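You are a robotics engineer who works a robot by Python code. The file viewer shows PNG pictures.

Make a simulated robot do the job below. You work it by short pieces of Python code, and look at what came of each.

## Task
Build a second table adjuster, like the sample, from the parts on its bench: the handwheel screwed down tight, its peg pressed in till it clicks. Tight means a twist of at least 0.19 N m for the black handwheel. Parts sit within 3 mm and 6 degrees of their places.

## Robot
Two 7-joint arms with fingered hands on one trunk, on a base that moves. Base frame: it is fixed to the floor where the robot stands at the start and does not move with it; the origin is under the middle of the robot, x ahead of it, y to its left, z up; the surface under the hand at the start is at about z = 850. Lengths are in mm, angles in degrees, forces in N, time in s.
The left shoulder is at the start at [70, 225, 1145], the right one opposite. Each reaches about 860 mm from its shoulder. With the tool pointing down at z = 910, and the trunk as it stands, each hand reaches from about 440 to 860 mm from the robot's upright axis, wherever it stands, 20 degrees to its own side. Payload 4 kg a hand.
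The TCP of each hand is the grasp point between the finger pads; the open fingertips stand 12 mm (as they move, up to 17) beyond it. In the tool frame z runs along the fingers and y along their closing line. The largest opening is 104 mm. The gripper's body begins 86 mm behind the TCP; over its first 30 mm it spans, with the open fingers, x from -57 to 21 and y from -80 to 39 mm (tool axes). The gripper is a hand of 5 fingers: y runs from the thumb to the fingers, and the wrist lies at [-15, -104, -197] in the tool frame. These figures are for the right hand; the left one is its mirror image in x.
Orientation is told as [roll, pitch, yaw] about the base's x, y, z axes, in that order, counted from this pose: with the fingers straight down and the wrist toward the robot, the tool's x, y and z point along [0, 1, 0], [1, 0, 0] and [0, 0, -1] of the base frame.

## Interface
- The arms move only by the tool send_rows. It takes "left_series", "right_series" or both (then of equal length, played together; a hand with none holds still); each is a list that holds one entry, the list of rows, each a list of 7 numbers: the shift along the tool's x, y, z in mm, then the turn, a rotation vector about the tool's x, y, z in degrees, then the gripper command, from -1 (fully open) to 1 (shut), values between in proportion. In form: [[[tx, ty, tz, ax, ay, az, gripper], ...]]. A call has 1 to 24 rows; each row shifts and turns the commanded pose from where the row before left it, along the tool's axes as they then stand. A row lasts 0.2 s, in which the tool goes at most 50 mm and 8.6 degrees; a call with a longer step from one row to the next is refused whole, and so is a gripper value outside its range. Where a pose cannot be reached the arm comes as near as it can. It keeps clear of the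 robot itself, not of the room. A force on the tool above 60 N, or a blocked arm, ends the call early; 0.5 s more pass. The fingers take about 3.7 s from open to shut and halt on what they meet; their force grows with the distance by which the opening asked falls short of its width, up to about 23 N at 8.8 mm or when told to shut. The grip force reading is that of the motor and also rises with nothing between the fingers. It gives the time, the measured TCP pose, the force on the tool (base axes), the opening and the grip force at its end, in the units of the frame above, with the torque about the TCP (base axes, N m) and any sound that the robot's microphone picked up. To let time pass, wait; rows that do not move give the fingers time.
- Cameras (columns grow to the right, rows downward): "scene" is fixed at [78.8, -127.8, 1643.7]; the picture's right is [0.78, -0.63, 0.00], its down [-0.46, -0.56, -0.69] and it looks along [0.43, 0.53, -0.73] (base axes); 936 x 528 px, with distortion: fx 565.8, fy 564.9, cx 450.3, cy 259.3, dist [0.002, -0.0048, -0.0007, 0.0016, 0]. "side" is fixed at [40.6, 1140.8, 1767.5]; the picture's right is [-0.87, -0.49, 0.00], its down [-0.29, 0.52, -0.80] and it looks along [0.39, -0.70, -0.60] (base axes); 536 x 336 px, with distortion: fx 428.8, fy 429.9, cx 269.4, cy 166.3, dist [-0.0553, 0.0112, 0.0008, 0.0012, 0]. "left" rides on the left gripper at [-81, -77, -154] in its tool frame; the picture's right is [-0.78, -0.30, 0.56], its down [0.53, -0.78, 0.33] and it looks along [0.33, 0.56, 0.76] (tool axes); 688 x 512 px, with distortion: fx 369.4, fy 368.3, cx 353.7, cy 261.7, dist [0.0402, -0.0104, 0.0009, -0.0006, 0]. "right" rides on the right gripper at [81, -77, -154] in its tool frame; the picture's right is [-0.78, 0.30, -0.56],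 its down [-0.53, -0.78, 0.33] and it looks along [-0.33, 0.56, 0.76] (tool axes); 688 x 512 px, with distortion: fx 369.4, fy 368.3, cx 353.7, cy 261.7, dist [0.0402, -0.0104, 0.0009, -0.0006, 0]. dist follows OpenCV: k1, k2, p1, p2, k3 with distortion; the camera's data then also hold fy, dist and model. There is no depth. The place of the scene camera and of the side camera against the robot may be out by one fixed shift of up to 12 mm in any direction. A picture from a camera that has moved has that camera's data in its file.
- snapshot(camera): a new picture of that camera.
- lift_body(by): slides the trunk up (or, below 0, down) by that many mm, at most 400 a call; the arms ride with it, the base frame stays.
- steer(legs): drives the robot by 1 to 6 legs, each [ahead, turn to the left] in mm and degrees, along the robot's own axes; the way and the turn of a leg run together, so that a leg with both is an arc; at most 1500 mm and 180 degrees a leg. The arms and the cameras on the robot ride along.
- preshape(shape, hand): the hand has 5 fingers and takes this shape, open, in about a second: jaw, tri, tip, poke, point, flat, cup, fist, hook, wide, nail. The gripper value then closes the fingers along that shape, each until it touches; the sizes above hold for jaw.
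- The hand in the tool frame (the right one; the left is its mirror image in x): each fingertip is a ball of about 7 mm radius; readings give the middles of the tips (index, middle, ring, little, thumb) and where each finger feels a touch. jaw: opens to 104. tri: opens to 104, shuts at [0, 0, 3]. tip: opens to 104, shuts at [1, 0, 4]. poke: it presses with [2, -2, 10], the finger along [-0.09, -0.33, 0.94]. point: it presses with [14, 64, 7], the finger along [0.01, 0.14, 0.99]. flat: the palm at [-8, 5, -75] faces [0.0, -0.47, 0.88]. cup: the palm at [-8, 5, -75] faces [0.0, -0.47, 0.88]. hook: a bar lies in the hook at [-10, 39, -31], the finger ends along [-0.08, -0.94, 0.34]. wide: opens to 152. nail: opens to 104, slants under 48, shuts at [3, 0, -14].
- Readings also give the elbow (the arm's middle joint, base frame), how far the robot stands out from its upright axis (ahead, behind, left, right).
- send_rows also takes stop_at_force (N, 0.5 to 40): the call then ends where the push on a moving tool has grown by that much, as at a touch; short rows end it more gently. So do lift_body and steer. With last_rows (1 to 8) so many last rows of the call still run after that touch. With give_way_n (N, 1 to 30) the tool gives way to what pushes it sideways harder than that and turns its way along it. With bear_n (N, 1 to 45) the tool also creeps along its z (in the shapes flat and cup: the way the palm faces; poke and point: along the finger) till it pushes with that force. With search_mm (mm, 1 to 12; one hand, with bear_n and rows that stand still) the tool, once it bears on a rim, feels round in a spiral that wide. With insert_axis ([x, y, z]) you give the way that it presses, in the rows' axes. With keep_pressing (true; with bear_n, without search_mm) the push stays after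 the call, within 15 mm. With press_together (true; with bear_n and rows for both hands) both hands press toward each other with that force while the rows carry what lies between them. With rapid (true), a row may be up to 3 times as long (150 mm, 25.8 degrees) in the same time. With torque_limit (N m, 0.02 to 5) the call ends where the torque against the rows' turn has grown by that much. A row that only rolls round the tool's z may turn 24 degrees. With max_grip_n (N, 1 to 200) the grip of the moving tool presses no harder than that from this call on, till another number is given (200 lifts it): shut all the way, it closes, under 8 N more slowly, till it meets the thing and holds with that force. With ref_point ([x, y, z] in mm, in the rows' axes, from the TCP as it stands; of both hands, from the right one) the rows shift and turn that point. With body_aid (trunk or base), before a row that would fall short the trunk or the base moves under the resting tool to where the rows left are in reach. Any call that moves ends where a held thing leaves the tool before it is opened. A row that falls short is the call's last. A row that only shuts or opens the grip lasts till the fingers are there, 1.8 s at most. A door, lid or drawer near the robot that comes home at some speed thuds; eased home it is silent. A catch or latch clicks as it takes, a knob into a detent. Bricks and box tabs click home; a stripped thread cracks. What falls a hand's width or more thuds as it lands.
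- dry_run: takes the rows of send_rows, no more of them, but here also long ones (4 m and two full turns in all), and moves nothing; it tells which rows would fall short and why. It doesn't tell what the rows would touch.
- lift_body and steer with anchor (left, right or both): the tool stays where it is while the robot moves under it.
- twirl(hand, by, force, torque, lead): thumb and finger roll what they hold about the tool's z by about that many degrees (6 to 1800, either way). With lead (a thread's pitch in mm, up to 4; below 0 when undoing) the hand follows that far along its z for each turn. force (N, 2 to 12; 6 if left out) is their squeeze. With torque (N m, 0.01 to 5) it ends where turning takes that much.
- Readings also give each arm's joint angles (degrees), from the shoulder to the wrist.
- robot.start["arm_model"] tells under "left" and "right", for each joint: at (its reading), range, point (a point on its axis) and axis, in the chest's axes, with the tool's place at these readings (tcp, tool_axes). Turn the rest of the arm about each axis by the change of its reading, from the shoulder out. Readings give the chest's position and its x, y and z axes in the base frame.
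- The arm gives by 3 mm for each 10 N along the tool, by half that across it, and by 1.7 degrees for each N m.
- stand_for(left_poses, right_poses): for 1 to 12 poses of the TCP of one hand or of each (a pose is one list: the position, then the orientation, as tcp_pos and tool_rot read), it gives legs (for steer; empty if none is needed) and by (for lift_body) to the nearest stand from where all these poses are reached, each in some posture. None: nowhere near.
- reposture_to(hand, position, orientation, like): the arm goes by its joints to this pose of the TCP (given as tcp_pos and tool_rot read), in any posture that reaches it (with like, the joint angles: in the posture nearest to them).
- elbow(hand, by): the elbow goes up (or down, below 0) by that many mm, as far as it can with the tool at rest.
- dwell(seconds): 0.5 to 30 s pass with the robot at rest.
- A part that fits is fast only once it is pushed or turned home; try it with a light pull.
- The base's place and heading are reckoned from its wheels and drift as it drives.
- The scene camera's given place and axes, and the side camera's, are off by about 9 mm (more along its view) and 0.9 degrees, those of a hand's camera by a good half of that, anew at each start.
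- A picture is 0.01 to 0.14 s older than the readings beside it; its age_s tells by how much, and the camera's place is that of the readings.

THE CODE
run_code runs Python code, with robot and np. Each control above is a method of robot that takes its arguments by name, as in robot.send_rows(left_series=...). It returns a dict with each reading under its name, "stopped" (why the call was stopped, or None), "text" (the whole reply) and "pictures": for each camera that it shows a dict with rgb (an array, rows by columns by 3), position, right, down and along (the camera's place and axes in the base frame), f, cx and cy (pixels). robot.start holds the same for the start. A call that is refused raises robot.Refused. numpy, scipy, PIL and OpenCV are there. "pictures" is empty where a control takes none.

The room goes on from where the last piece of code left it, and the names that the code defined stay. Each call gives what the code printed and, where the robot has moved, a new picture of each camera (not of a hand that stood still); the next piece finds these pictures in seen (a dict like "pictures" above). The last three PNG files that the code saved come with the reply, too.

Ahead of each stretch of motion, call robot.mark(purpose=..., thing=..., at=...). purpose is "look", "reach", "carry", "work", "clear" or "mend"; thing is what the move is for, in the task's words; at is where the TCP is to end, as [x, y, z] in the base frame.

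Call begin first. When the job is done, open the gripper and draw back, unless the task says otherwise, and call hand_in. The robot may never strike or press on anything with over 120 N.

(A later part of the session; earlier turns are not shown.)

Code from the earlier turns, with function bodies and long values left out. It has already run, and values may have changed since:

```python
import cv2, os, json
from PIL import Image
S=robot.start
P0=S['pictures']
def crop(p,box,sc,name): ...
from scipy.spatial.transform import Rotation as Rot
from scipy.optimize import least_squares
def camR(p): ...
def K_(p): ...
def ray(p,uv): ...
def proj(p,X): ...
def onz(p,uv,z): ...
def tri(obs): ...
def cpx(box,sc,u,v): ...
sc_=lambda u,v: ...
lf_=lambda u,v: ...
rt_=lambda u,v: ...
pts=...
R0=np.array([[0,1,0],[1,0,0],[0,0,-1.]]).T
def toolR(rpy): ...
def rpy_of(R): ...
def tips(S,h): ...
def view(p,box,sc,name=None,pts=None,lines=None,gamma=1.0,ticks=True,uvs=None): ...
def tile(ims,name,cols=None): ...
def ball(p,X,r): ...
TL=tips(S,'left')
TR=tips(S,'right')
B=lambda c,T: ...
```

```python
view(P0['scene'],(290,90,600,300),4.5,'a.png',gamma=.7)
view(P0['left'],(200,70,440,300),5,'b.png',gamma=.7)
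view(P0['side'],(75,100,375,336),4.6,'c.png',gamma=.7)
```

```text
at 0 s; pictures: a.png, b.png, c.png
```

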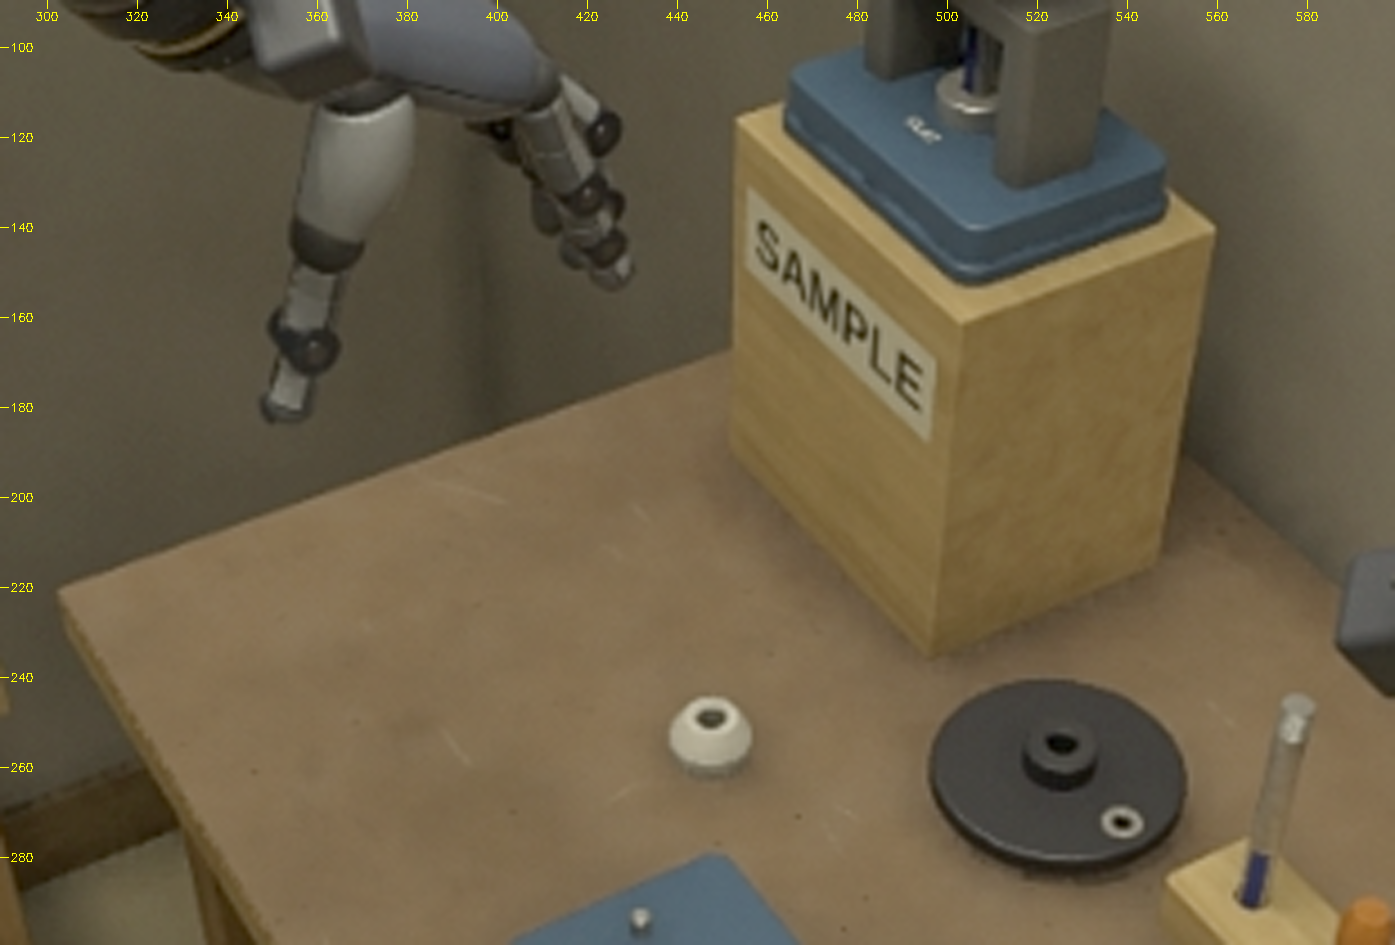

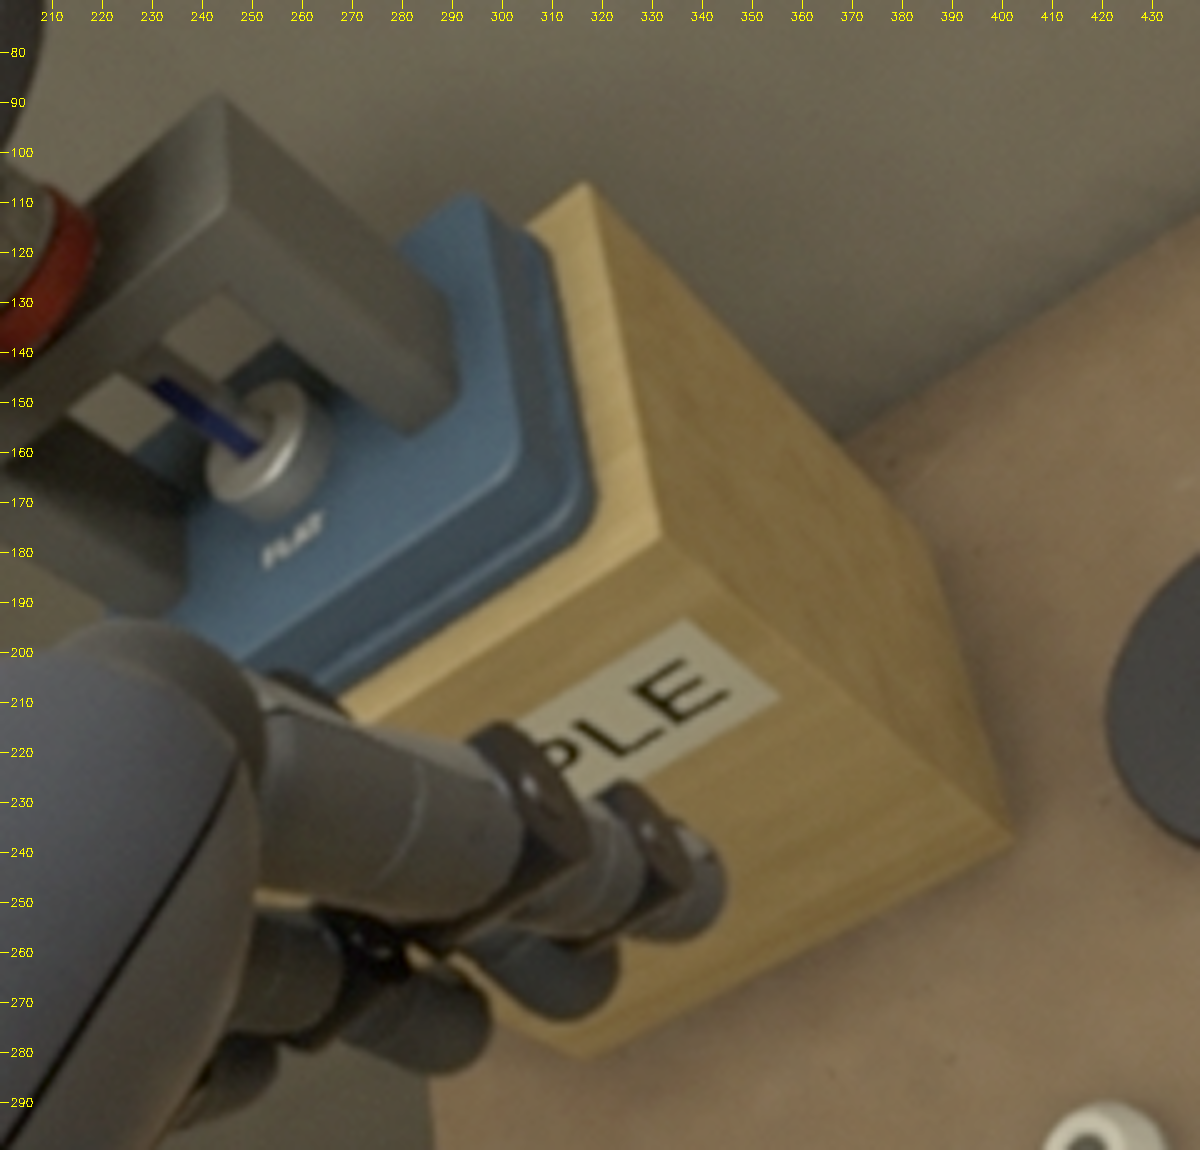

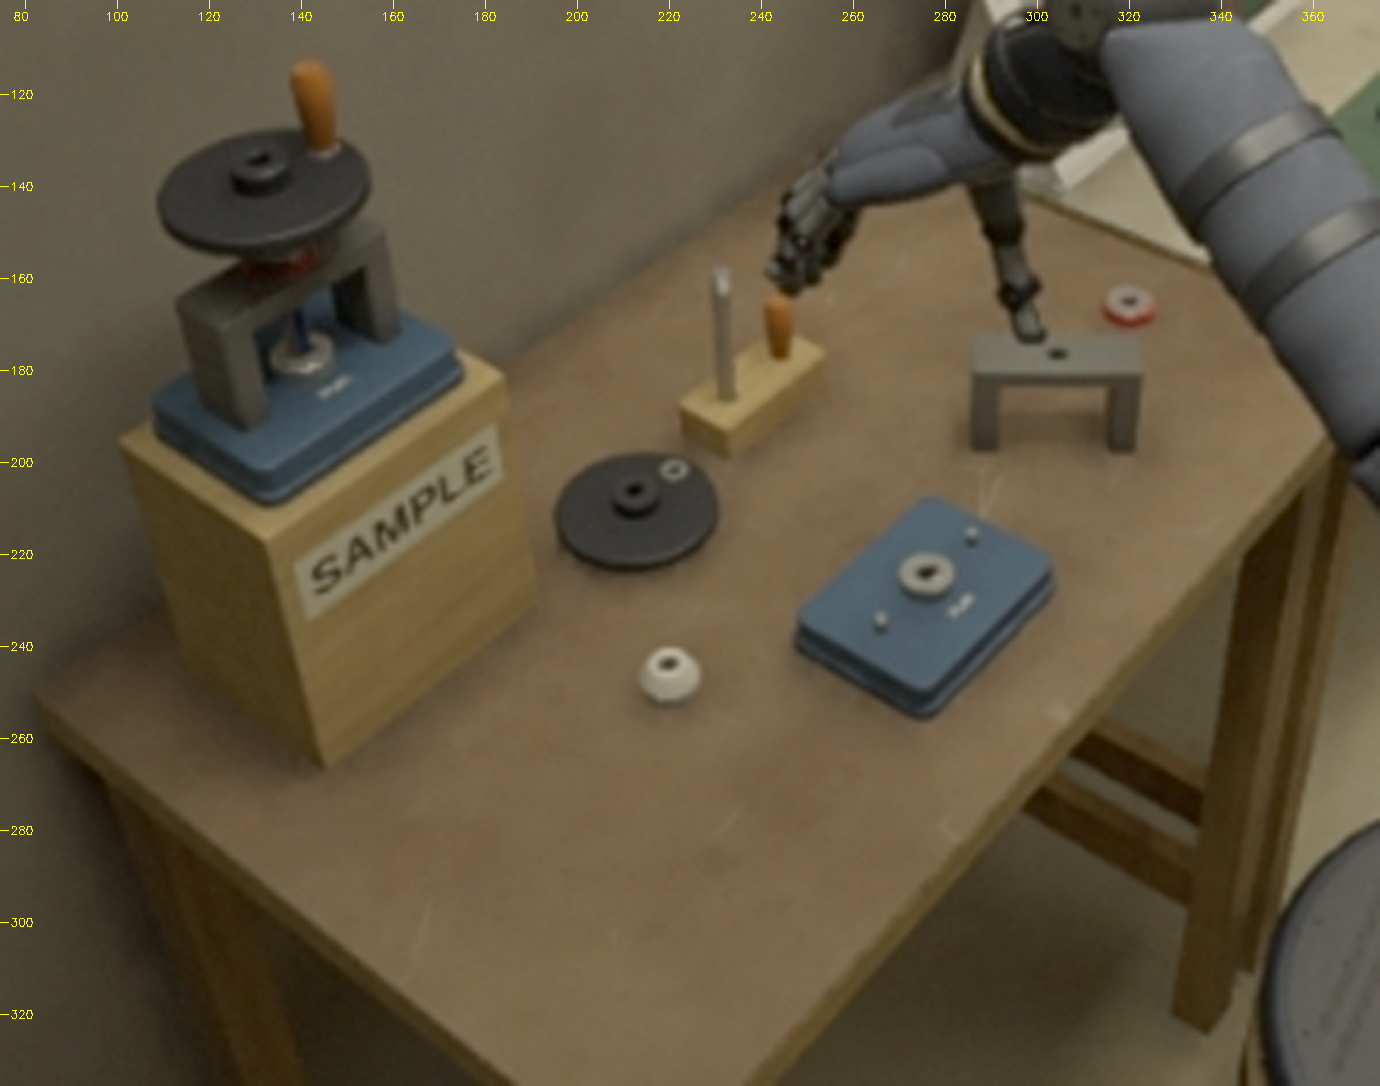

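```python
FR={}   # frame id -> (cam, pic)
for c in P0: FR[c+'0']=(c,P0[c])
OBS={}
def add(name,**kw): OBS.setdefault(name,{}).update({k:np.array(v,float) for k,v in kw.items()})
for k,o in pts.items():
    if k!='blk1': add(k,**{c+'0':uv for c,uv in o.items()})
sd_=lambda u,v:cpx((180,140),7,u,v)
s2=lambda u,v:cpx((290,90),4.5,u,v); l2=lambda u,v:cpx((200,70),5,u,v); d2=lambda u,v:cpx((75,100),4.6,u,v)
s3=lambda u,v:cpx((440,15),6,u,v); l3=lambda u,v:cpx((120,10),5,u,v); d3=lambda u,v:cpx((90,100),8,u,v)
add('blk1',scene0=sc_(714,270),left0=lf_(452,378),right0=rt_(14,282),side0=sd_(372,374))
add('blk2',side0=sd_(522,258))
add('sp_top',side0=sd_(363,133));add('peg_top',side0=sd_(450,174));add('socket',side0=sd_(675,592));add('dowL',side0=sd_(604,660));add('dowR',side0=sd_(743,531))
add('cone_top',side0=sd_(283,730));add('hub_top',side0=sd_(231,466));add('peghole',side0=sd_(291,436));add('br_hole',side0=sd_(874,259));add('bear',side0=sd_(983,179))
add('box_t_nr',scene0=s2(963,323),left0=l2(661,535),side0=d3(759,654))
add('box_t_nl',scene0=s2(735,120),side0=d3(342,938))
add('box_t_fr',scene0=s2(1216,227),left0=l2(586,180))
add('T_box_nr',scene0=s2(930,657),left0=l2(1015,838),side0=d2(538,606))
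add('T_box_nl',scene0=s2(730,443),left0=l2(583,1060),side0=d2(324,769))
add('lab_tr',scene0=s2(936,360),left0=l2(686,618),side0=d3(741,737))
add('lab_br',scene0=s2(929,444),left0=l2(781,696),side0=d3(757,826))
add('T_corner',scene0=s2(57,593),left0=cpx((230,190),3.5,268,1116))
add('s_hub',scene0=s3(438,177),left0=l3(160,381),side0=d3(329,274))
add('T_sp1',scene0=sc_(348,208),left0=lf_(233,766))
add('T_sp2',scene0=sc_(416,290),left0=lf_(373,710))
add('T_sp3',scene0=sc_(394,320),left0=lf_(416,740))
add('T_sp4',scene0=sc_(757,864),right0=rt_(261,1030))
add('T_sp5',scene0=sc_(876,860),right0=rt_(407,978))
add('T_sp6',scene0=sc_(839,681),right0=rt_(249,686))
add('T_sp7',scene0=sc_(868,942),right0=rt_(415,1068))
KN=[] # known points: (frame, X, uv, sigma px)
for i,uv in zip((0,1,2,4),[(333.3,246.3),(312,262.5),(287,273),(402,481)]): KN.append(('left0',TL[i],np.array(uv),2.5 if i<4 else 5))
for i,uv in zip((0,1,2,4),[(366.8,223.7),(386.5,239.5),(410.5,250.5),(299.3,434)]): KN.append(('right0',TR[i],np.array(uv),2.5 if i<4 else 5))
KN+= [('scene0',TL[0],np.array([425.3,149.]),1.2),('scene0',TL[4],np.array([353.8,178.]),1.2),('scene0',TR[4],np.array([654.,388.5]),1.6),
      ('side0',TL[4],np.array([298.3,171.]),1.),('side0',TL[0],np.array([244,158.]),1.5)]
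CAMS=['scene','side','left','right']
def corr(p,x,e=None):
    q=dict(p);R=camR(p);x=np.array(x)+(0 if e is None else e)
    q['position']=p['position']+R@x[:3];R2=R@Rot.from_rotvec(np.radians(x[3:6])).as_matrix()
    q['right'],q['down'],q['along']=R2.T;return q
CAL={c:np.zeros(6) for c in CAMS};LM={};EPS={}
def BA(verbose=True,sig=0.5,extra=None):
    global CAL,LM,ZT,EPS,COV
    names=[k for k in OBS if len(OBS[k])>=2]
    hf=[f for f in FR if FR[f][0] in('left','right') and (any(f in OBS[k] for k in names))]
    X0=[LM[k] if k in LM else tri([(corr(FR[f][1],CAL[FR[f][0]]),uv) for f,uv in OBS[k].items()])[0] for k in names]
    x0=np.r_[np.concatenate([CAL[c] for c in CAMS]),850,np.zeros(6*len(hf)),np.ravel(X0)]
    n0=25+6*len(hf)
    byf={f:([i for i,k in enumerate(names) if f in OBS[k]],np.array([OBS[k][f] for k in names if f in OBS[k]])) for f in FR}
    Ti=[i for i,k in enumerate(names) if k.startswith('T_')]
    def cams(x): return {f:corr(p,x[6*CAMS.index(c):6*CAMS.index(c)+6],x[25+6*hf.index(f):31+6*hf.index(f)] if f in hf else None) for f,(c,p) in FR.items()}
    def res(x):
        X=x[n0:].reshape(-1,3);Q=cams(x);r=[]
        for f,(ii,uv) in byf.items():
            if ii: r.append(((proj(Q[f],X[ii])-uv)/sig).ravel())
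        for f,Xk,uv,s in KN: r.append((proj(Q[f],Xk)[0]-uv)/s)
        r.append(x[:12]/np.tile([8,8,10,.6,.6,.6],2));r.append(x[12:24]/np.tile([4,4,4,.4,.4,.4],2))
        r.append([(x[24]-850)/15]);r.append((X[Ti,2]-x[24])/.3)
        r.append(x[25:n0]/np.tile([.5,.5,.5,.08,.08,.08],len(hf)))
        D=dict(zip(names,X))
        r.append([(D['dowL'][2]-D['dowR'][2])/.3])
        if extra: r.append(extra(D,x[24]))
        return np.concatenate(r)
    s=least_squares(res,x0,loss='soft_l1',f_scale=2.,x_scale='jac')
    x=s.x;CAL={c:x[6*i:6*i+6] for i,c in enumerate(CAMS)};ZT=x[24];LM.update(dict(zip(names,x[n0:].reshape(-1,3))))
    EPS={f:x[25+6*i:31+6*i] for i,f in enumerate(hf)}
    COV=np.linalg.inv(s.jac.T@s.jac);sd=np.sqrt(np.diag(COV));Q=cams(x)
    print('cost',s.cost,'n',len(s.fun)-len(x),'ZT',ZT,sd[24])
    for i,c in enumerate(CAMS): print(c,CAL[c],sd[6*i:6*i+6])
    if verbose:
        for f in hf: print(f,EPS[f])
        for i,k in enumerate(names):
            if not k.startswith('T_a'): print(k,LM[k],sd[n0+3*i:n0+3*i+3].round(1),{f:(proj(Q[f],LM[k])[0]-uv).round(1).tolist() for f,uv in OBS[k].items()})
        for f,Xk,uv,s_ in KN: print(f,(proj(Q[f],Xk)[0]-uv).round(1),end='; ')
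def C(f): 
    c,p=FR[f];return corr(p,CAL[c],EPS.get(f))
BA()
```

```text
cost 143.70436292376883 n 114 ZT 851.5570673978991 2.7467041585596625
scene [ -1.59   0.48 -12.59   0.48  -0.07  -0.26] [2.98 3.05 2.44 0.21 0.21 0.18]
side [ 4.31 -2.29  8.62 -0.15  0.37 -0.2 ] [4.82 4.37 5.15 0.22 0.23 0.23]
left [-0.35 -3.94  5.68 -0.09  0.25 -0.32] [1.24 1.24 1.54 0.23 0.22 0.18]
right [ 1.43  7.01 -1.87 -0.66  0.29  0.09] [1.42 1.54 1.74 0.3  0.27 0.17]
right0 [ 0.02  0.08 -0.03 -0.02  0.01  0.  ]
left0 [-0.01 -0.06  0.07 -0.    0.01 -0.01]
sp_top [659.94 253.45 988.49] [2.  1.2 2.2] {'scene0': [0.0, -0.2], 'left0': [0.2, 0.2], 'right0': [0.1, -0.1], 'side0': [-0.2, 0.0]}
peg_top [651.34 196.37 929.2 ] [2.1 1.2 2.5] {'scene0': [-0.0, 0.3], 'left0': [-0.0, -0.3], 'right0': [-0.1, -0.1], 'side0': [0.1, 0.8]}
socket [450.92 345.53 889.84] [1.6 1.2 2.6] {'scene0': [-0.1, 0.2], 'left0': [-0.2, -0.0], 'side0': [0.2, -0.2]}
dowL [457.89 393.55 887.77] [1.6 1.3 2.4] {'scene0': [0.1, -0.1], 'left0': [0.1, 0.0], 'side0': [-0.0, 0.3]}
dowR [444.51 298.27 887.76] [1.6 1.1 2.4] {'scene0': [0.1, -0.1], 'left0': [0.0, 0.1], 'side0': [-0.0, -0.1]}
cone_top [559.26 475.48 871.85] [2.1 1.7 2.8] {'scene0': [0.0, 0.2], 'left0': [-0.1, 0.1], 'side0': [-0.2, -0.2]}
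hub_top [661.44 364.43 879.04] [2.4 1.5 3. ] {'scene0': [0.2, -0.2], 'left0': [0.1, 0.2], 'side0': [0.0, -0.0]}
peghole [658.61 323.62 866.05] [2.4 1.4 3. ] {'scene0': [0.1, -0.0], 'left0': [0.0, 0.1], 'side0': [0.0, -0.0]}
br_hole [458.64 145.09 922.77] [1.5 1.  2.7] {'scene0': [0.2, 0.2], 'right0': [-0.1, -0.1], 'side0': [-0.1, -0.1]}
bear [467.65  -8.55 864.35] [1.8 1.3 3.1] {'scene0': [0.1, 0.0], 'right0': [-0.1, 0.0], 'side0': [-0.0, -0.0]}
br_c1 [517.08 153.91 926.57] [2.  1.4 4.2] {'scene0': [0.1, 0.1], 'right0': [-0.1, -0.0]}
br_c2 [417.55  99.34 924.95] [1.4 1.  3.1] {'scene0': [0.3, 0.1], 'right0': [-0.1, -0.0]}
blk2 [625.95 175.21 878.6 ] [2.1 1.2 2.8] {'scene0': [0.3, -0.2], 'left0': [0.2, 0.4], 'right0': [0.1, -0.2], 'side0': [0.1, -0.1]}
blk3 [672.14 169.17 878.5 ] [2.4 1.3 2.9] {'scene0': [-0.1, 0.0], 'left0': [-0.1, -0.2], 'right0': [-0.0, 0.2]}
blk1 [640.16 283.18 878.56] [2.2 1.3 2.8] {'scene0': [0.2, 0.3], 'left0': [-0.3, -0.5], 'right0': [-0.2, 0.1], 'side0': [0.2, 0.4]}
box_t_nr [ 674.71  458.29 1037.37] [2.3 1.6 2.2] {'scene0': [-0.4, 0.1], 'left0': [0.1, -0.1], 'side0': [-0.3, -0.2]}
box_t_nl [ 698.15  631.61 1037.9 ] [2.6 2.3 2.4] {'scene0': [0.0, -0.0], 'side0': [0.0, 0.0]}
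box_t_fr [ 802.45  439.78 1038.88] [3.5 1.9 2.8] {'scene0': [0.0, -0.0], 'left0': [0.0, 0.0]}
T_box_nr [673.79 458.86 851.53] [2.5 1.8 2.8] {'scene0': [0.1, 0.1], 'left0': [-0.1, 0.4], 'side0': [-0.2, -1.0]}
T_box_nl [698.26 632.84 851.64] [2.8 2.5 2.8] {'scene0': [0.3, 1.0], 'left0': [-0.3, -0.1], 'side0': [-0.0, 0.5]}
lab_tr [ 675.16  471.18 1010.78] [2.3 1.6 2.3] {'scene0': [0.1, 0.2], 'left0': [-0.1, 0.1], 'side0': [-0.1, -0.3]}
lab_br [674.07 470.61 968.38] [2.4 1.7 2.5] {'scene0': [0.0, -0.2], 'left0': [0.0, -0.1], 'side0': [0.2, 0.3]}
T_corner [385.67 748.08 851.54] [2.  3.1 2.8] {'scene0': [-0.0, -0.5], 'left0': [0.2, 0.0]}
s_hub [ 751.91  535.84 1206.66] [2.6 1.9 1.8] {'scene0': [0.1, -0.4], 'left0': [0.1, 0.1], 'side0': [0.2, 0.2]}
T_sp1 [563.71 421.87 851.54] [2.  1.5 2.8] {'scene0': [-0.1, -0.1], 'left0': [0.1, -0.1]}
T_sp2 [555.36 368.37 851.55] [2.  1.4 2.8] {'scene0': [-0.2, 0.0], 'left0': [0.0, -0.1]}
T_sp3 [537.48 361.71 851.55] [1.9 1.4 2.8] {'scene0': [-0.2, 0.1], 'left0': [-0.0, -0.2]}
T_sp4 [474.41  97.05 851.58] [1.7 1.1 2.8] {'scene0': [-0.0, 0.3], 'right0': [-0.0, -0.1]}
T_sp5 [507.63  72.61 851.57] [1.8 1.1 2.8] {'scene0': [-0.0, 0.1], 'right0': [0.0, -0.1]}
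T_sp6 [570.77 165.51 851.53] [2.1 1.2 2.8] {'scene0': [-8.2, -20.5], 'right0': [0.7, 0.5]}
T_sp7 [482.89  53.96 851.55] [1.8 1.1 2.8] {'scene0': [0.0, -0.1], 'right0': [-0.0, 0.0]}
left0 [-0.4 -0. ]; left0 [-0.8 -1.4]; left0 [0.3 0.8]; left0 [-4.8 -3.7]; right0 [-1.   0.8]; right0 [ 0.1 -0.5]; right0 [1. 3.]; right0 [ 2.5 -3.2]; scene0 [-0.5  0.7]; scene0 [-0.3  0.9]; scene0 [ 0.  -0.6]; side0 [-0.8  0.4]; side0 [10.4 -3. ];
at 0 s; pictures: none, as the robot has not moved
```

```python
del OBS['T_sp6']; KN.pop(); BA(False)
def circ(c,r,z=None,n=60):
    t=np.linspace(0,2*np.pi,n);z=c[2] if z is None else z
    return np.c_[c[0]+r*np.cos(t),c[1]+r*np.sin(t),np.full(n,z)]
def rect(c,a,L,W,z):
    u=np.array([np.cos(np.radians(a)),np.sin(np.radians(a))]);v=np.array([-u[1],u[0]])
    return np.array([[*(np.array(c[:2])+i*u*L/2+j*v*W/2),z] for i,j in[(1,1),(1,-1),(-1,-1),(-1,1),(1,1)]])
def ortho(p,c,z,half,sc,gamma=.7,grid=10):
    # top view: up = +x, left = +y
    n=int(2*half*sc);g=(np.arange(n)+.5)/sc-half
    U,V=np.meshgrid(g,g);X=np.c_[c[0]-V.ravel(),c[1]-U.ravel(),np.full(n*n,z)]
    uv=proj(p,X).astype(np.float32).reshape(n,n,2)
    im=(255*(p['rgb']/255.)**gamma).astype(np.uint8)
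    o=cv2.remap(im,uv[...,0],uv[...,1],cv2.INTER_CUBIC)
    if grid:
        for a in np.arange(-(half//grid)*grid,half+.1,grid):
            for b in np.arange(-(half//grid)*grid,half+.1,grid):
                cv2.circle(o,(int((a+half)*sc),int((b+half)*sc)),2 if a==0 and b==0 else 1,(0,255,0),-1)
    return o
for k in LM: print(k,LM[k])
tile([ortho(C('left0'),LM['socket'],LM['socket'][2],25,10,grid=5),ortho(C('left0'),LM['hub_top'],LM['hub_top'][2],25,10,.5,grid=5),ortho(C('right0'),LM['bear'],LM['bear'][2],25,10,grid=5),
 ortho(C('scene0'),LM['br_hole'],LM['br_hole'][2],70,500/140),ortho(C('left0'),LM['hub_top'],LM['peghole'][2]-1,62.5,4,.5),ortho(C('left0'),LM['socket'],880,100,2.5)],'a.png',3)
tile([view(C('scene0'),(555,238,595,300),12,gamma=.7),view(C('left0'),(498,84,545,160),10,gamma=.7),view(C('right0'),(25,2,70,110),8,gamma=.7)],'b.png')
```

```text
cost 21.856528979230625 n 110 ZT 849.5062715846068 2.7494744873049366
scene [ -2.3    0.15 -13.27   0.44  -0.02  -0.26] [2.98 3.04 2.44 0.21 0.21 0.18]
side [ 1.8  -1.3   6.36 -0.16  0.42 -0.22] [4.66 4.37 5.11 0.22 0.22 0.23]
left [-0.48 -3.73  6.93 -0.08  0.22 -0.33] [1.22 1.23 1.52 0.23 0.22 0.18]
right [ 1.82  7.05 -0.77 -0.64  0.2   0.13] [1.39 1.52 1.71 0.3  0.27 0.17]
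sp_top [661.41 254.08 987.  ]
peg_top [652.79 196.86 927.48]
socket [451.9  346.32 887.89]
dowL [458.89 394.47 885.81]
dowR [445.48 298.95 885.79]
cone_top [560.6  476.64 869.73]
hub_top [663.11 365.29 876.92]
peghole [660.28 324.35 863.88]
br_hole [459.48 145.44 920.96]
bear [468.52  -8.66 862.18]
br_c1 [518.13 154.31 924.69]
br_c2 [418.24  99.52 923.14]
blk2 [627.31 175.68 876.74]
blk3 [673.65 169.61 876.62]
blk1 [641.44 283.94 876.97]
box_t_nr [ 676.41  459.44 1035.71]
box_t_nl [ 699.99  633.23 1036.22]
box_t_fr [ 804.65  440.91 1037.18]
T_box_nr [675.43 459.93 849.47]
T_box_nl [699.98 634.4  849.58]
lab_tr [ 676.87  472.37 1009.04]
lab_br [675.78 471.78 966.51]
T_corner [386.47 749.85 849.49]
s_hub [ 753.89  537.28 1205.52]
T_sp1 [565.02 422.85 849.49]
T_sp2 [556.64 369.21 849.5 ]
T_sp3 [538.71 362.54 849.5 ]
T_sp4 [475.27  97.31 849.52]
T_sp5 [508.6   72.77 849.51]
T_sp6 [570.77 165.51 851.53]
T_sp7 [483.77  54.06 849.5 ]
at 0 s; pictures: a.png, b.png
```

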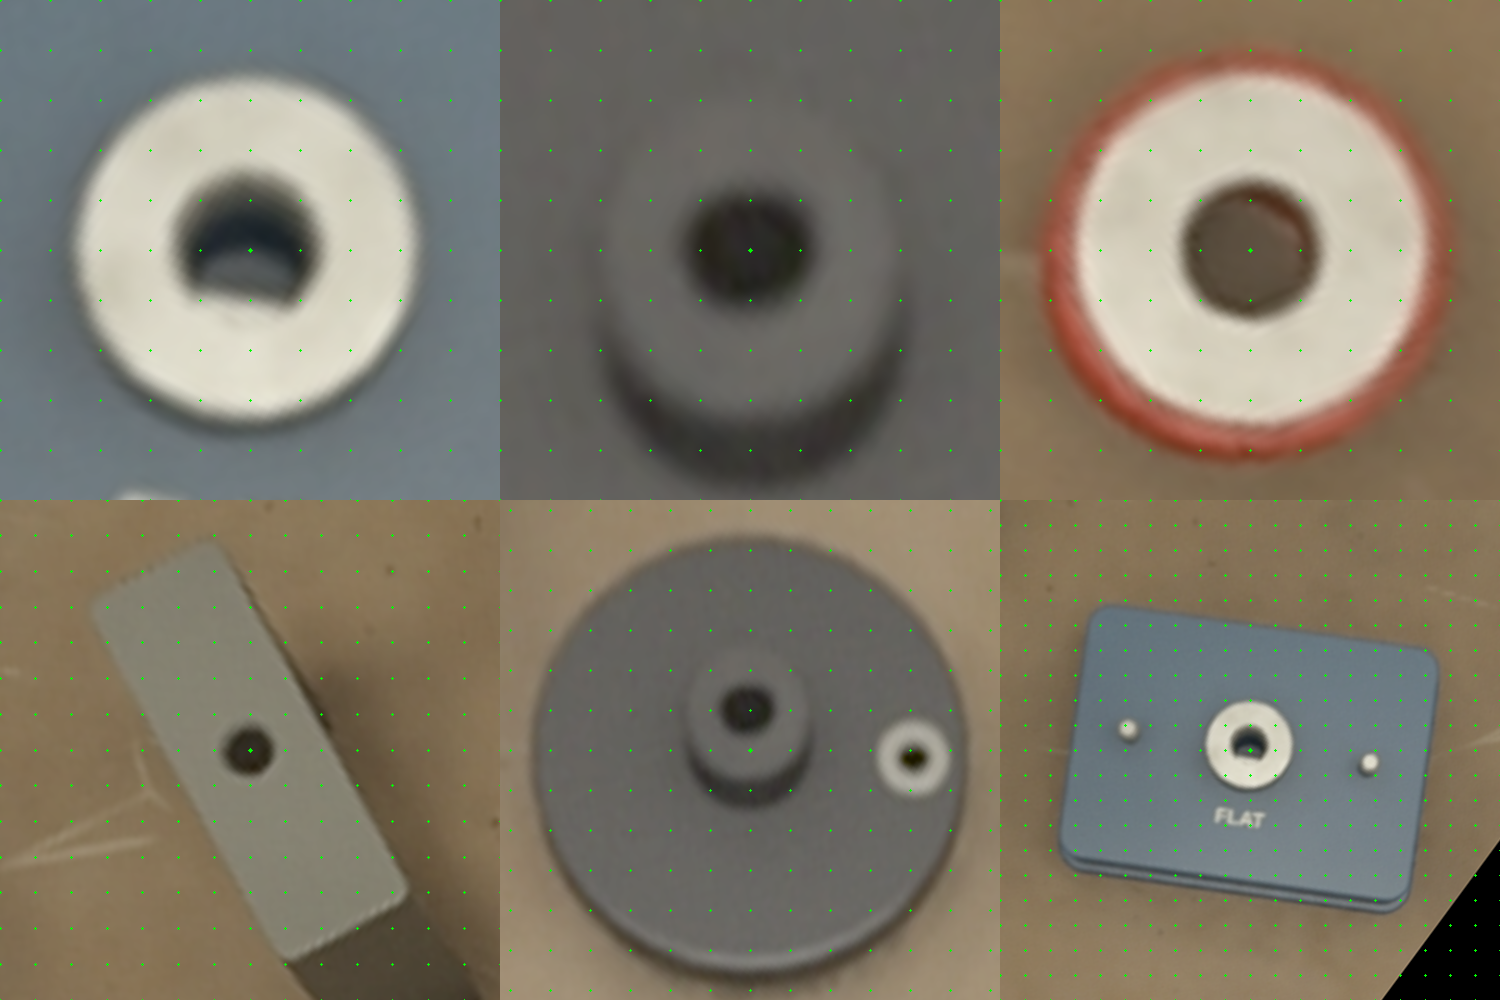

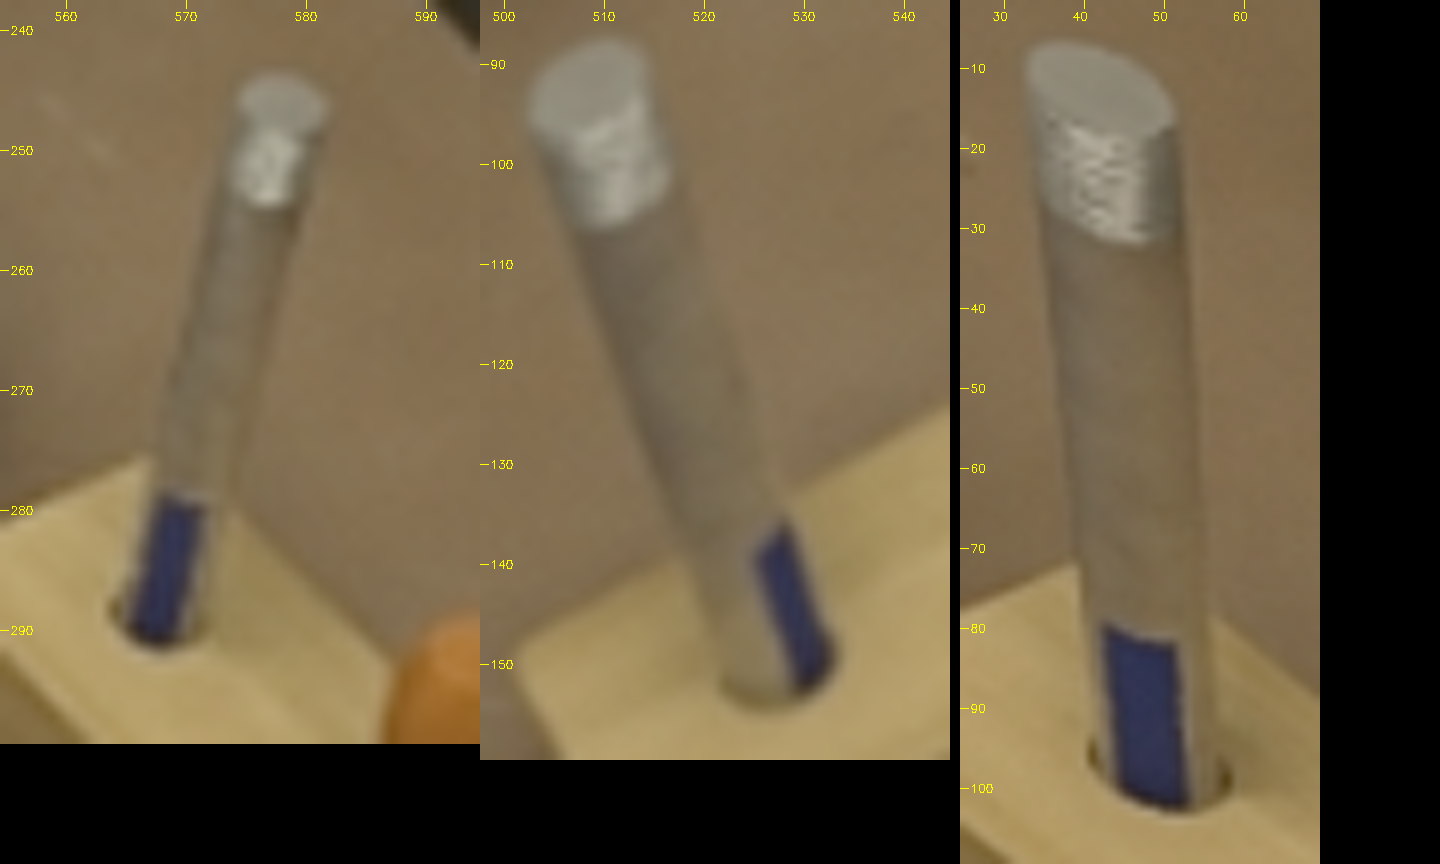

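```python
def elev(p,c,z0,z1,half,sc,gamma=.6,grid=10,az=None):
    # picture resampled on the vertical plane through c that faces the camera
    d=np.array(c[:2])-p['position'][:2];d/=np.linalg.norm(d)
    if az is not None: d=np.array([np.cos(np.radians(az)),np.sin(np.radians(az))])
    r=np.array([d[1],-d[0]])
    w=int(2*half*sc);h=int((z1-z0)*sc)
    U,V=np.meshgrid((np.arange(w)+.5)/sc-half,z1-(np.arange(h)+.5)/sc)
    X=np.c_[c[0]+r[0]*U.ravel(),c[1]+r[1]*U.ravel(),V.ravel()]
    uv=proj(p,X).astype(np.float32).reshape(h,w,2)
    im=(255*(p['rgb']/255.)**gamma).astype(np.uint8)
    o=cv2.remap(im,uv[...,0],uv[...,1],cv2.INTER_CUBIC)
    if grid:
        for z in np.arange(np.ceil(z0/grid)*grid,z1,grid):
            cv2.putText(o,'%d'%z,(0,int((z1-z)*sc)+4),0,.38,(255,255,0),1)
            for a in np.arange(-(half//grid)*grid,half+.1,grid):
                cv2.circle(o,(int((a+half)*sc),int((z1-z)*sc)),2 if a==0 else 1,(0,255,0),-1)
    return o
tile([elev(C(f),LM['s_hub'],1020,1260,58,4.3,.5) for f in('scene0','left0','side0')],'a.png')
tile([elev(C(f),LM[k],830,900,35,6) for k in('cone_top','hub_top') for f in('scene0','left0','side0')]+[elev(C(f),LM['bear'],830,900,35,6) for f in('scene0','right0','side0')],'b.png',3)
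tile([elev(C(f),LM[k],850,1000,17,6) for k in('sp_top','peg_top') for f in('scene0','left0','right0','side0')],'c.png')
for f in FR:
    d=LM['s_hub']-[0,0,50]-C(f)['position'];print(f,np.degrees(np.arctan2(-d[2],np.hypot(*d[:2]))))
```

```text
scene0 27.47522242269434
right0 14.598267060536836
left0 20.446055325627015
side0 33.24151467712315
at 0 s; pictures: a.png, b.png, c.png
```

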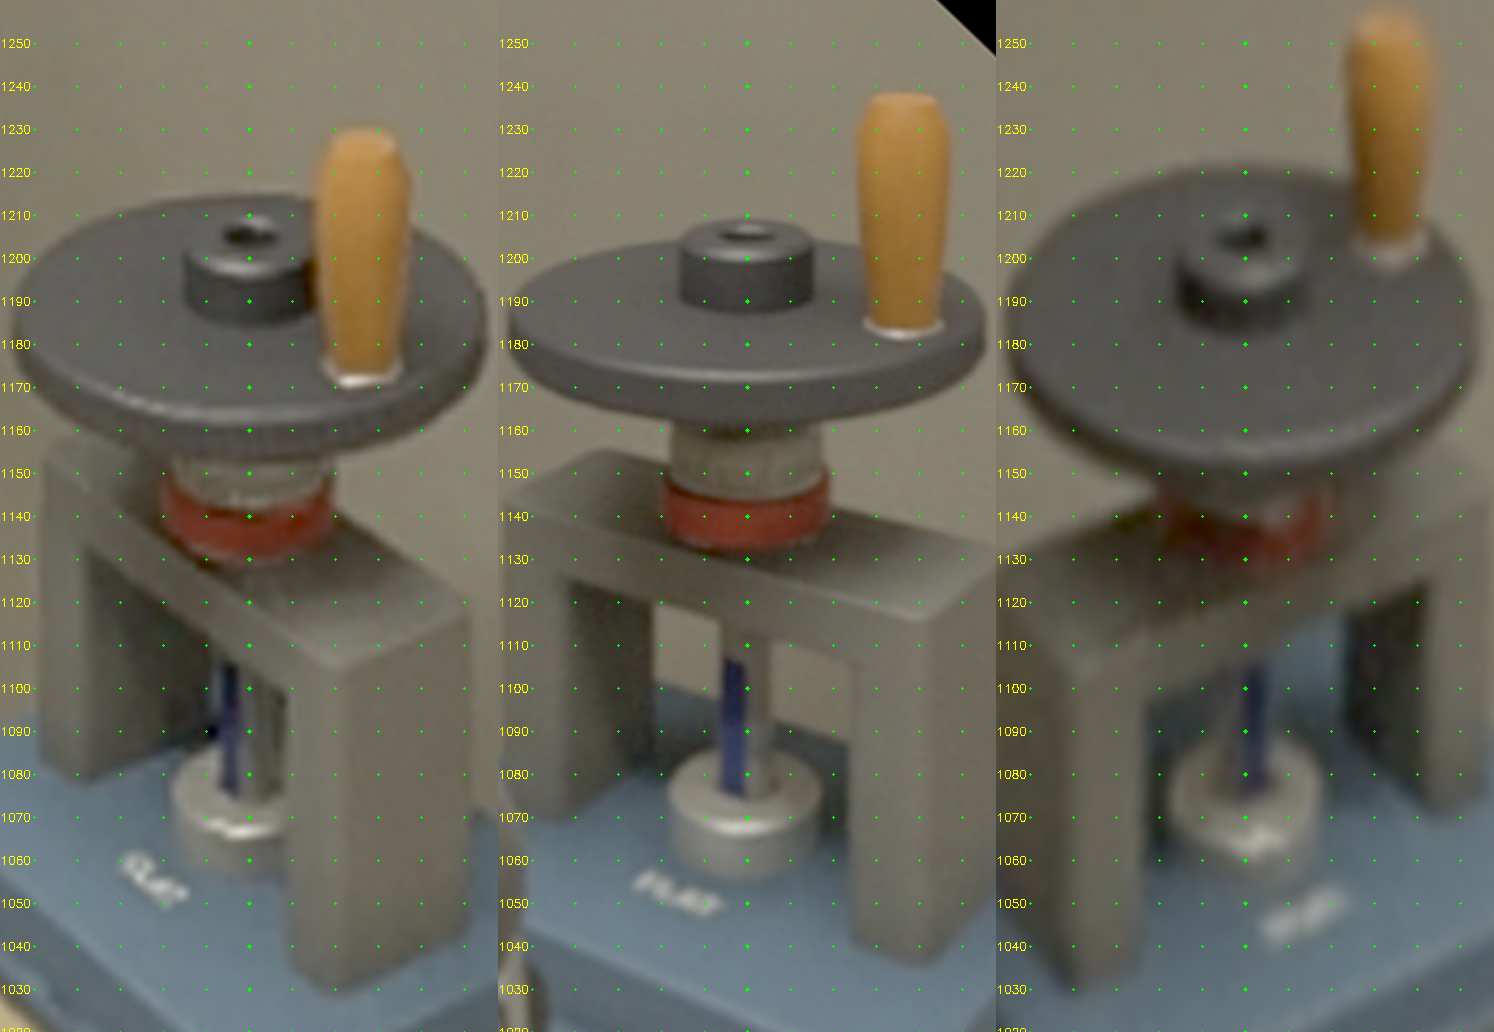

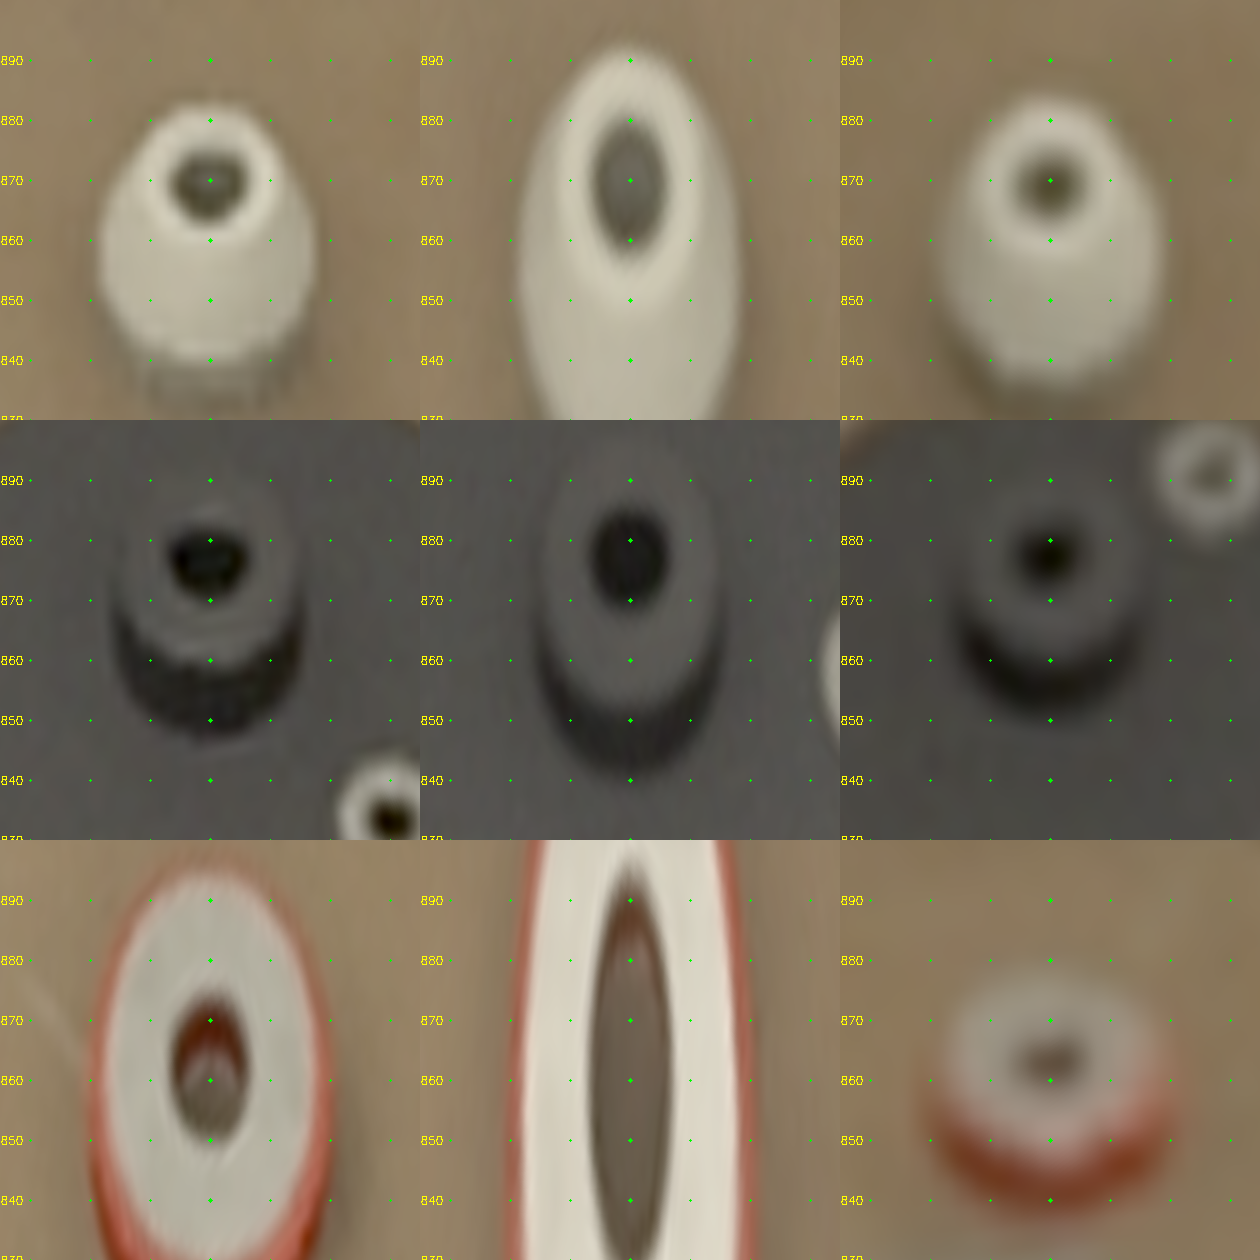

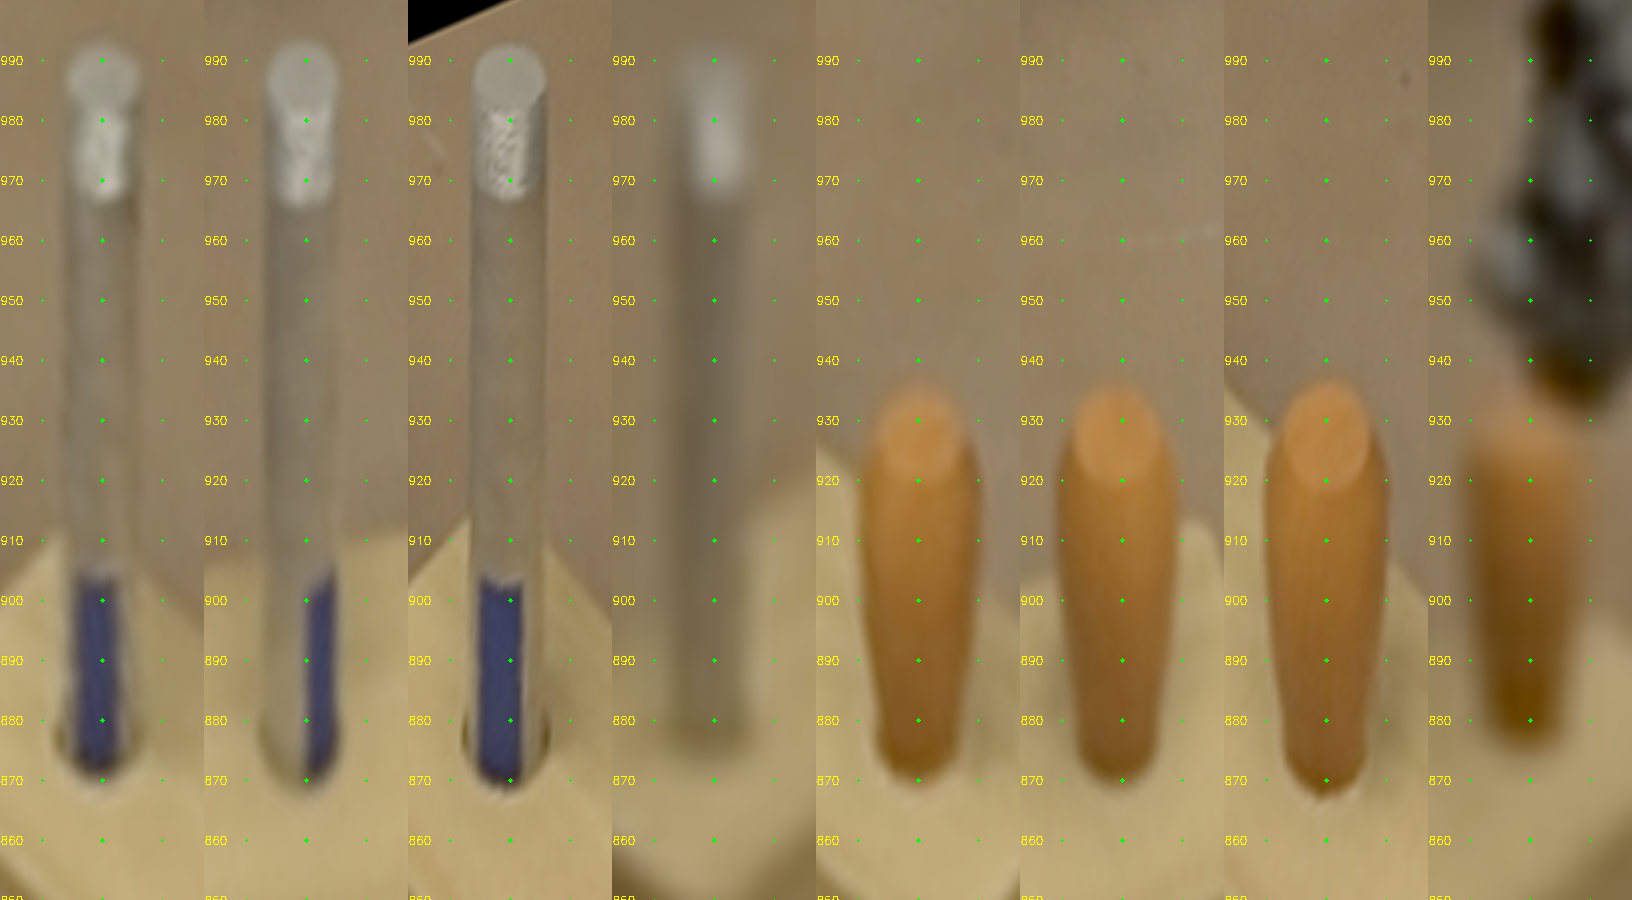

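```python
from scipy.spatial.transform import Slerp
CAMT={'left':np.array([-81.,-77,-154]),'right':np.array([81.,-77,-154])}
CMD={h:(np.array(S[h+'_tcp_pos'],float),toolR([0,0,0])) for h in('left','right')}
GR={'left':-1.,'right':-1.}
LAST=S;LOG=[]
gw=lambda w:float(np.clip(1-2*w/104,-1,1))
def Y(a): return toolR([0,0,a])
def polyline(P,blend):
    P=[np.array(p,float) for p in P];out=[P[0]]
    for i in range(1,len(P)-1):
        a,b,c=P[i-1],P[i],P[i+1];la=np.linalg.norm(b-a);lc=np.linalg.norm(c-b)
        bl=blend[i-1] if np.ndim(blend) else blend
        ra=min(bl,la*(1 if i==1 else .5));rc=min(bl,lc*(1 if i==len(P)-2 else .5))
        s=b+(a-b)/la*ra;e=b+(c-b)/lc*rc
        for t in np.linspace(0,1,15): out.append((1-t)**2*s+2*t*(1-t)*b+t*t*e)
    out.append(P[-1]);out=np.array(out)
    s=np.r_[0,np.cumsum(np.linalg.norm(np.diff(out,axis=0),axis=1))];return out,s
def plan(h,way,R1=None,g=None,v=35,w=7,blend=40,rot=(0,1),gspan=(0,0),start=None,n=None):
    p0,Ra=start or CMD[h];R1=Ra if R1 is None else R1
    out,s=polyline([p0]+list(way),blend);L=s[-1]
    rv=Rot.from_matrix(Ra.T@R1).as_rotvec()
    g0=GR[h];g=g0 if g is None else g
    for N in range(n or 1,60):
        t=(np.arange(N)+.5);wt=np.minimum(1,np.minimum(t,N-t)/2.2);u=np.cumsum(wt)/wt.sum()
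        P=np.array([np.interp(u*L,s,out[:,k]) for k in range(3)]).T
        fr=np.clip((u-rot[0])/(rot[1]-rot[0]),0,1)
        if np.max(np.diff(np.r_[0,u]))*L<=v and np.max(np.diff(np.r_[0,fr]))*np.degrees(np.linalg.norm(rv))<=w: break
    rows=[];p,R=p0,Ra
    for k in range(N):
        Rn=Ra@Rot.from_rotvec(rv*fr[k]).as_matrix()
        gg=g if u[k]>=gspan[1] else (g0 if u[k]<=gspan[0] else g0+(g-g0)*(u[k]-gspan[0])/(gspan[1]-gspan[0]))
        rows.append([*map(float,R.T@(P[k]-p)),*map(float,np.degrees(Rot.from_matrix(R.T@Rn).as_rotvec())),float(gg)]);p,R=P[k],Rn
    return rows
def integ(pose,rows):
    p,R=pose
    for r in rows: p=p+R@np.array(r[:3]);R=R@Rot.from_rotvec(np.radians(r[3:6])).as_matrix()
    return p,R
def show(r,hs):
    for h in hs:
        print(h,'tcp',r[h+'_tcp_pos'],r[h+'_tool_rot'],'cmd',CMD[h][0],rpy_of(CMD[h][1]),'F',r[h+'_force'],'T',r[h+'_ft_torque'],'open',r[h+'_opening'],'gf',r[h+'_gripper_force'])
    skip=('tcp_pos','tool_rot','_force:','ft_torque','_opening','_shape','chest','stands out','robot x','_elbow')
    for l in r['text'].split('\n'):
        if not any(s in l[:28] for s in skip) and not any(l.startswith(o+'_') for o in('left','right') if o not in hs): print('  ',l)
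def sync(h,r=None):
    r=r or LAST;CMD[h]=(np.array(r[h+'_tcp_pos'],float),toolR(r[h+'_tool_rot']))
def send(left=None,right=None,**kw):
    global LAST
    a={h:x for h,x in(('left',left),('right',right)) if x is not None}
    n=max(map(len,a.values()))
    a={h:x+[[0,0,0,0,0,0,x[-1][6]]]*(n-len(x)) for h,x in a.items()}
    for i in range(0,n,24):
        r=robot.send_rows(**{h+'_series':[x[i:i+24]] for h,x in a.items()},**kw);LAST=r;LOG.append(r)
        for h,x in a.items():
            CMD[h]=integ(CMD[h],x[i:i+24]);GR[h]=x[i:i+24][-1][6]
            if r['stopped'] or 'bear_n' in kw or 'give_way_n' in kw: sync(h,r)
        if r['stopped']: print('STOPPED',r['stopped']);break
    show(r,list(a));return r
def dry(h,poses):
    p,R=CMD[h];rows=[]
    for q,Rn in poses:
        rows.append([*map(float,R.T@(np.array(q)-p)),*map(float,np.degrees(Rot.from_matrix(R.T@Rn).as_rotvec())),GR[h]]);p,R=np.array(q,float),Rn
    return robot.dry_run(**{h+'_series':[rows]})['text']
print(dry('left',[([661,254,1020],Y(0)),([661,254,955],Y(0)),([661,254,1020],Y(0)),([452,346,1020],Y(-39)),([452,346,965],Y(-39)),([452,346,1030],Y(-39)),([459,145,960],Y(-61)),([459,145,912],Y(-61)),([459,145,1080],Y(-61)),([452,346,1080],Y(-8)),([452,346,940],Y(-8))]))
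print(dry('left',[([560,476,860],Y(0)),([663,365,868],Y(0)),([452,346,1020],Y(0))]+[([452,346,1020],Y(a)) for a in(20,40,60,80,100,60,0,-40,-60,-80,-100,-120,-140)]))
print(dry('right',[([468,-9,858],Y(30)),([468,-9,1020],Y(30)),([452,346,1020],Y(60)),([452,346,958],Y(60)),([452,300,1020],Y(70)),([443,280,875],Y(82))]))
print(onz(C('scene0'),(560,200),850),onz(C('scene0'),(650,275),850))
```

```text
every row is in reach
left fingertips at the last pose, as now bent (base frame): [[509.0, 331.0, 937.0], [513.0, 348.0, 936.0], [516.0, 365.0, 940.0], [515.0, 380.0, 959.0], [394.0, 354.0, 938.0]]
every row is in reach
left fingertips at the last pose, as now bent (base frame): [[404.0, 313.0, 1017.0], [415.0, 299.0, 1016.0], [425.0, 285.0, 1020.0], [437.0, 276.0, 1039.0], [498.0, 383.0, 1018.0]]
right hand would fall short: row 3, 4, 5, 6 (row 3: the arm would meet the robot's body; short by 31.0 mm and 3.0 degrees; another posture of the arm reaches the last pose; with body_aid the robot looks for a place from which the rows are in reach)
right fingertips at the last pose, as now bent (base frame): [[445.0, 338.0, 872.0], [462.0, 337.0, 871.0], [479.0, 334.0, 875.0], [494.0, 330.0, 894.0], [435.0, 222.0, 873.0]]
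[859.95 456.17 850.  ] [831.2 193.6 850. ]
at 0 s; pictures: scene, side
```

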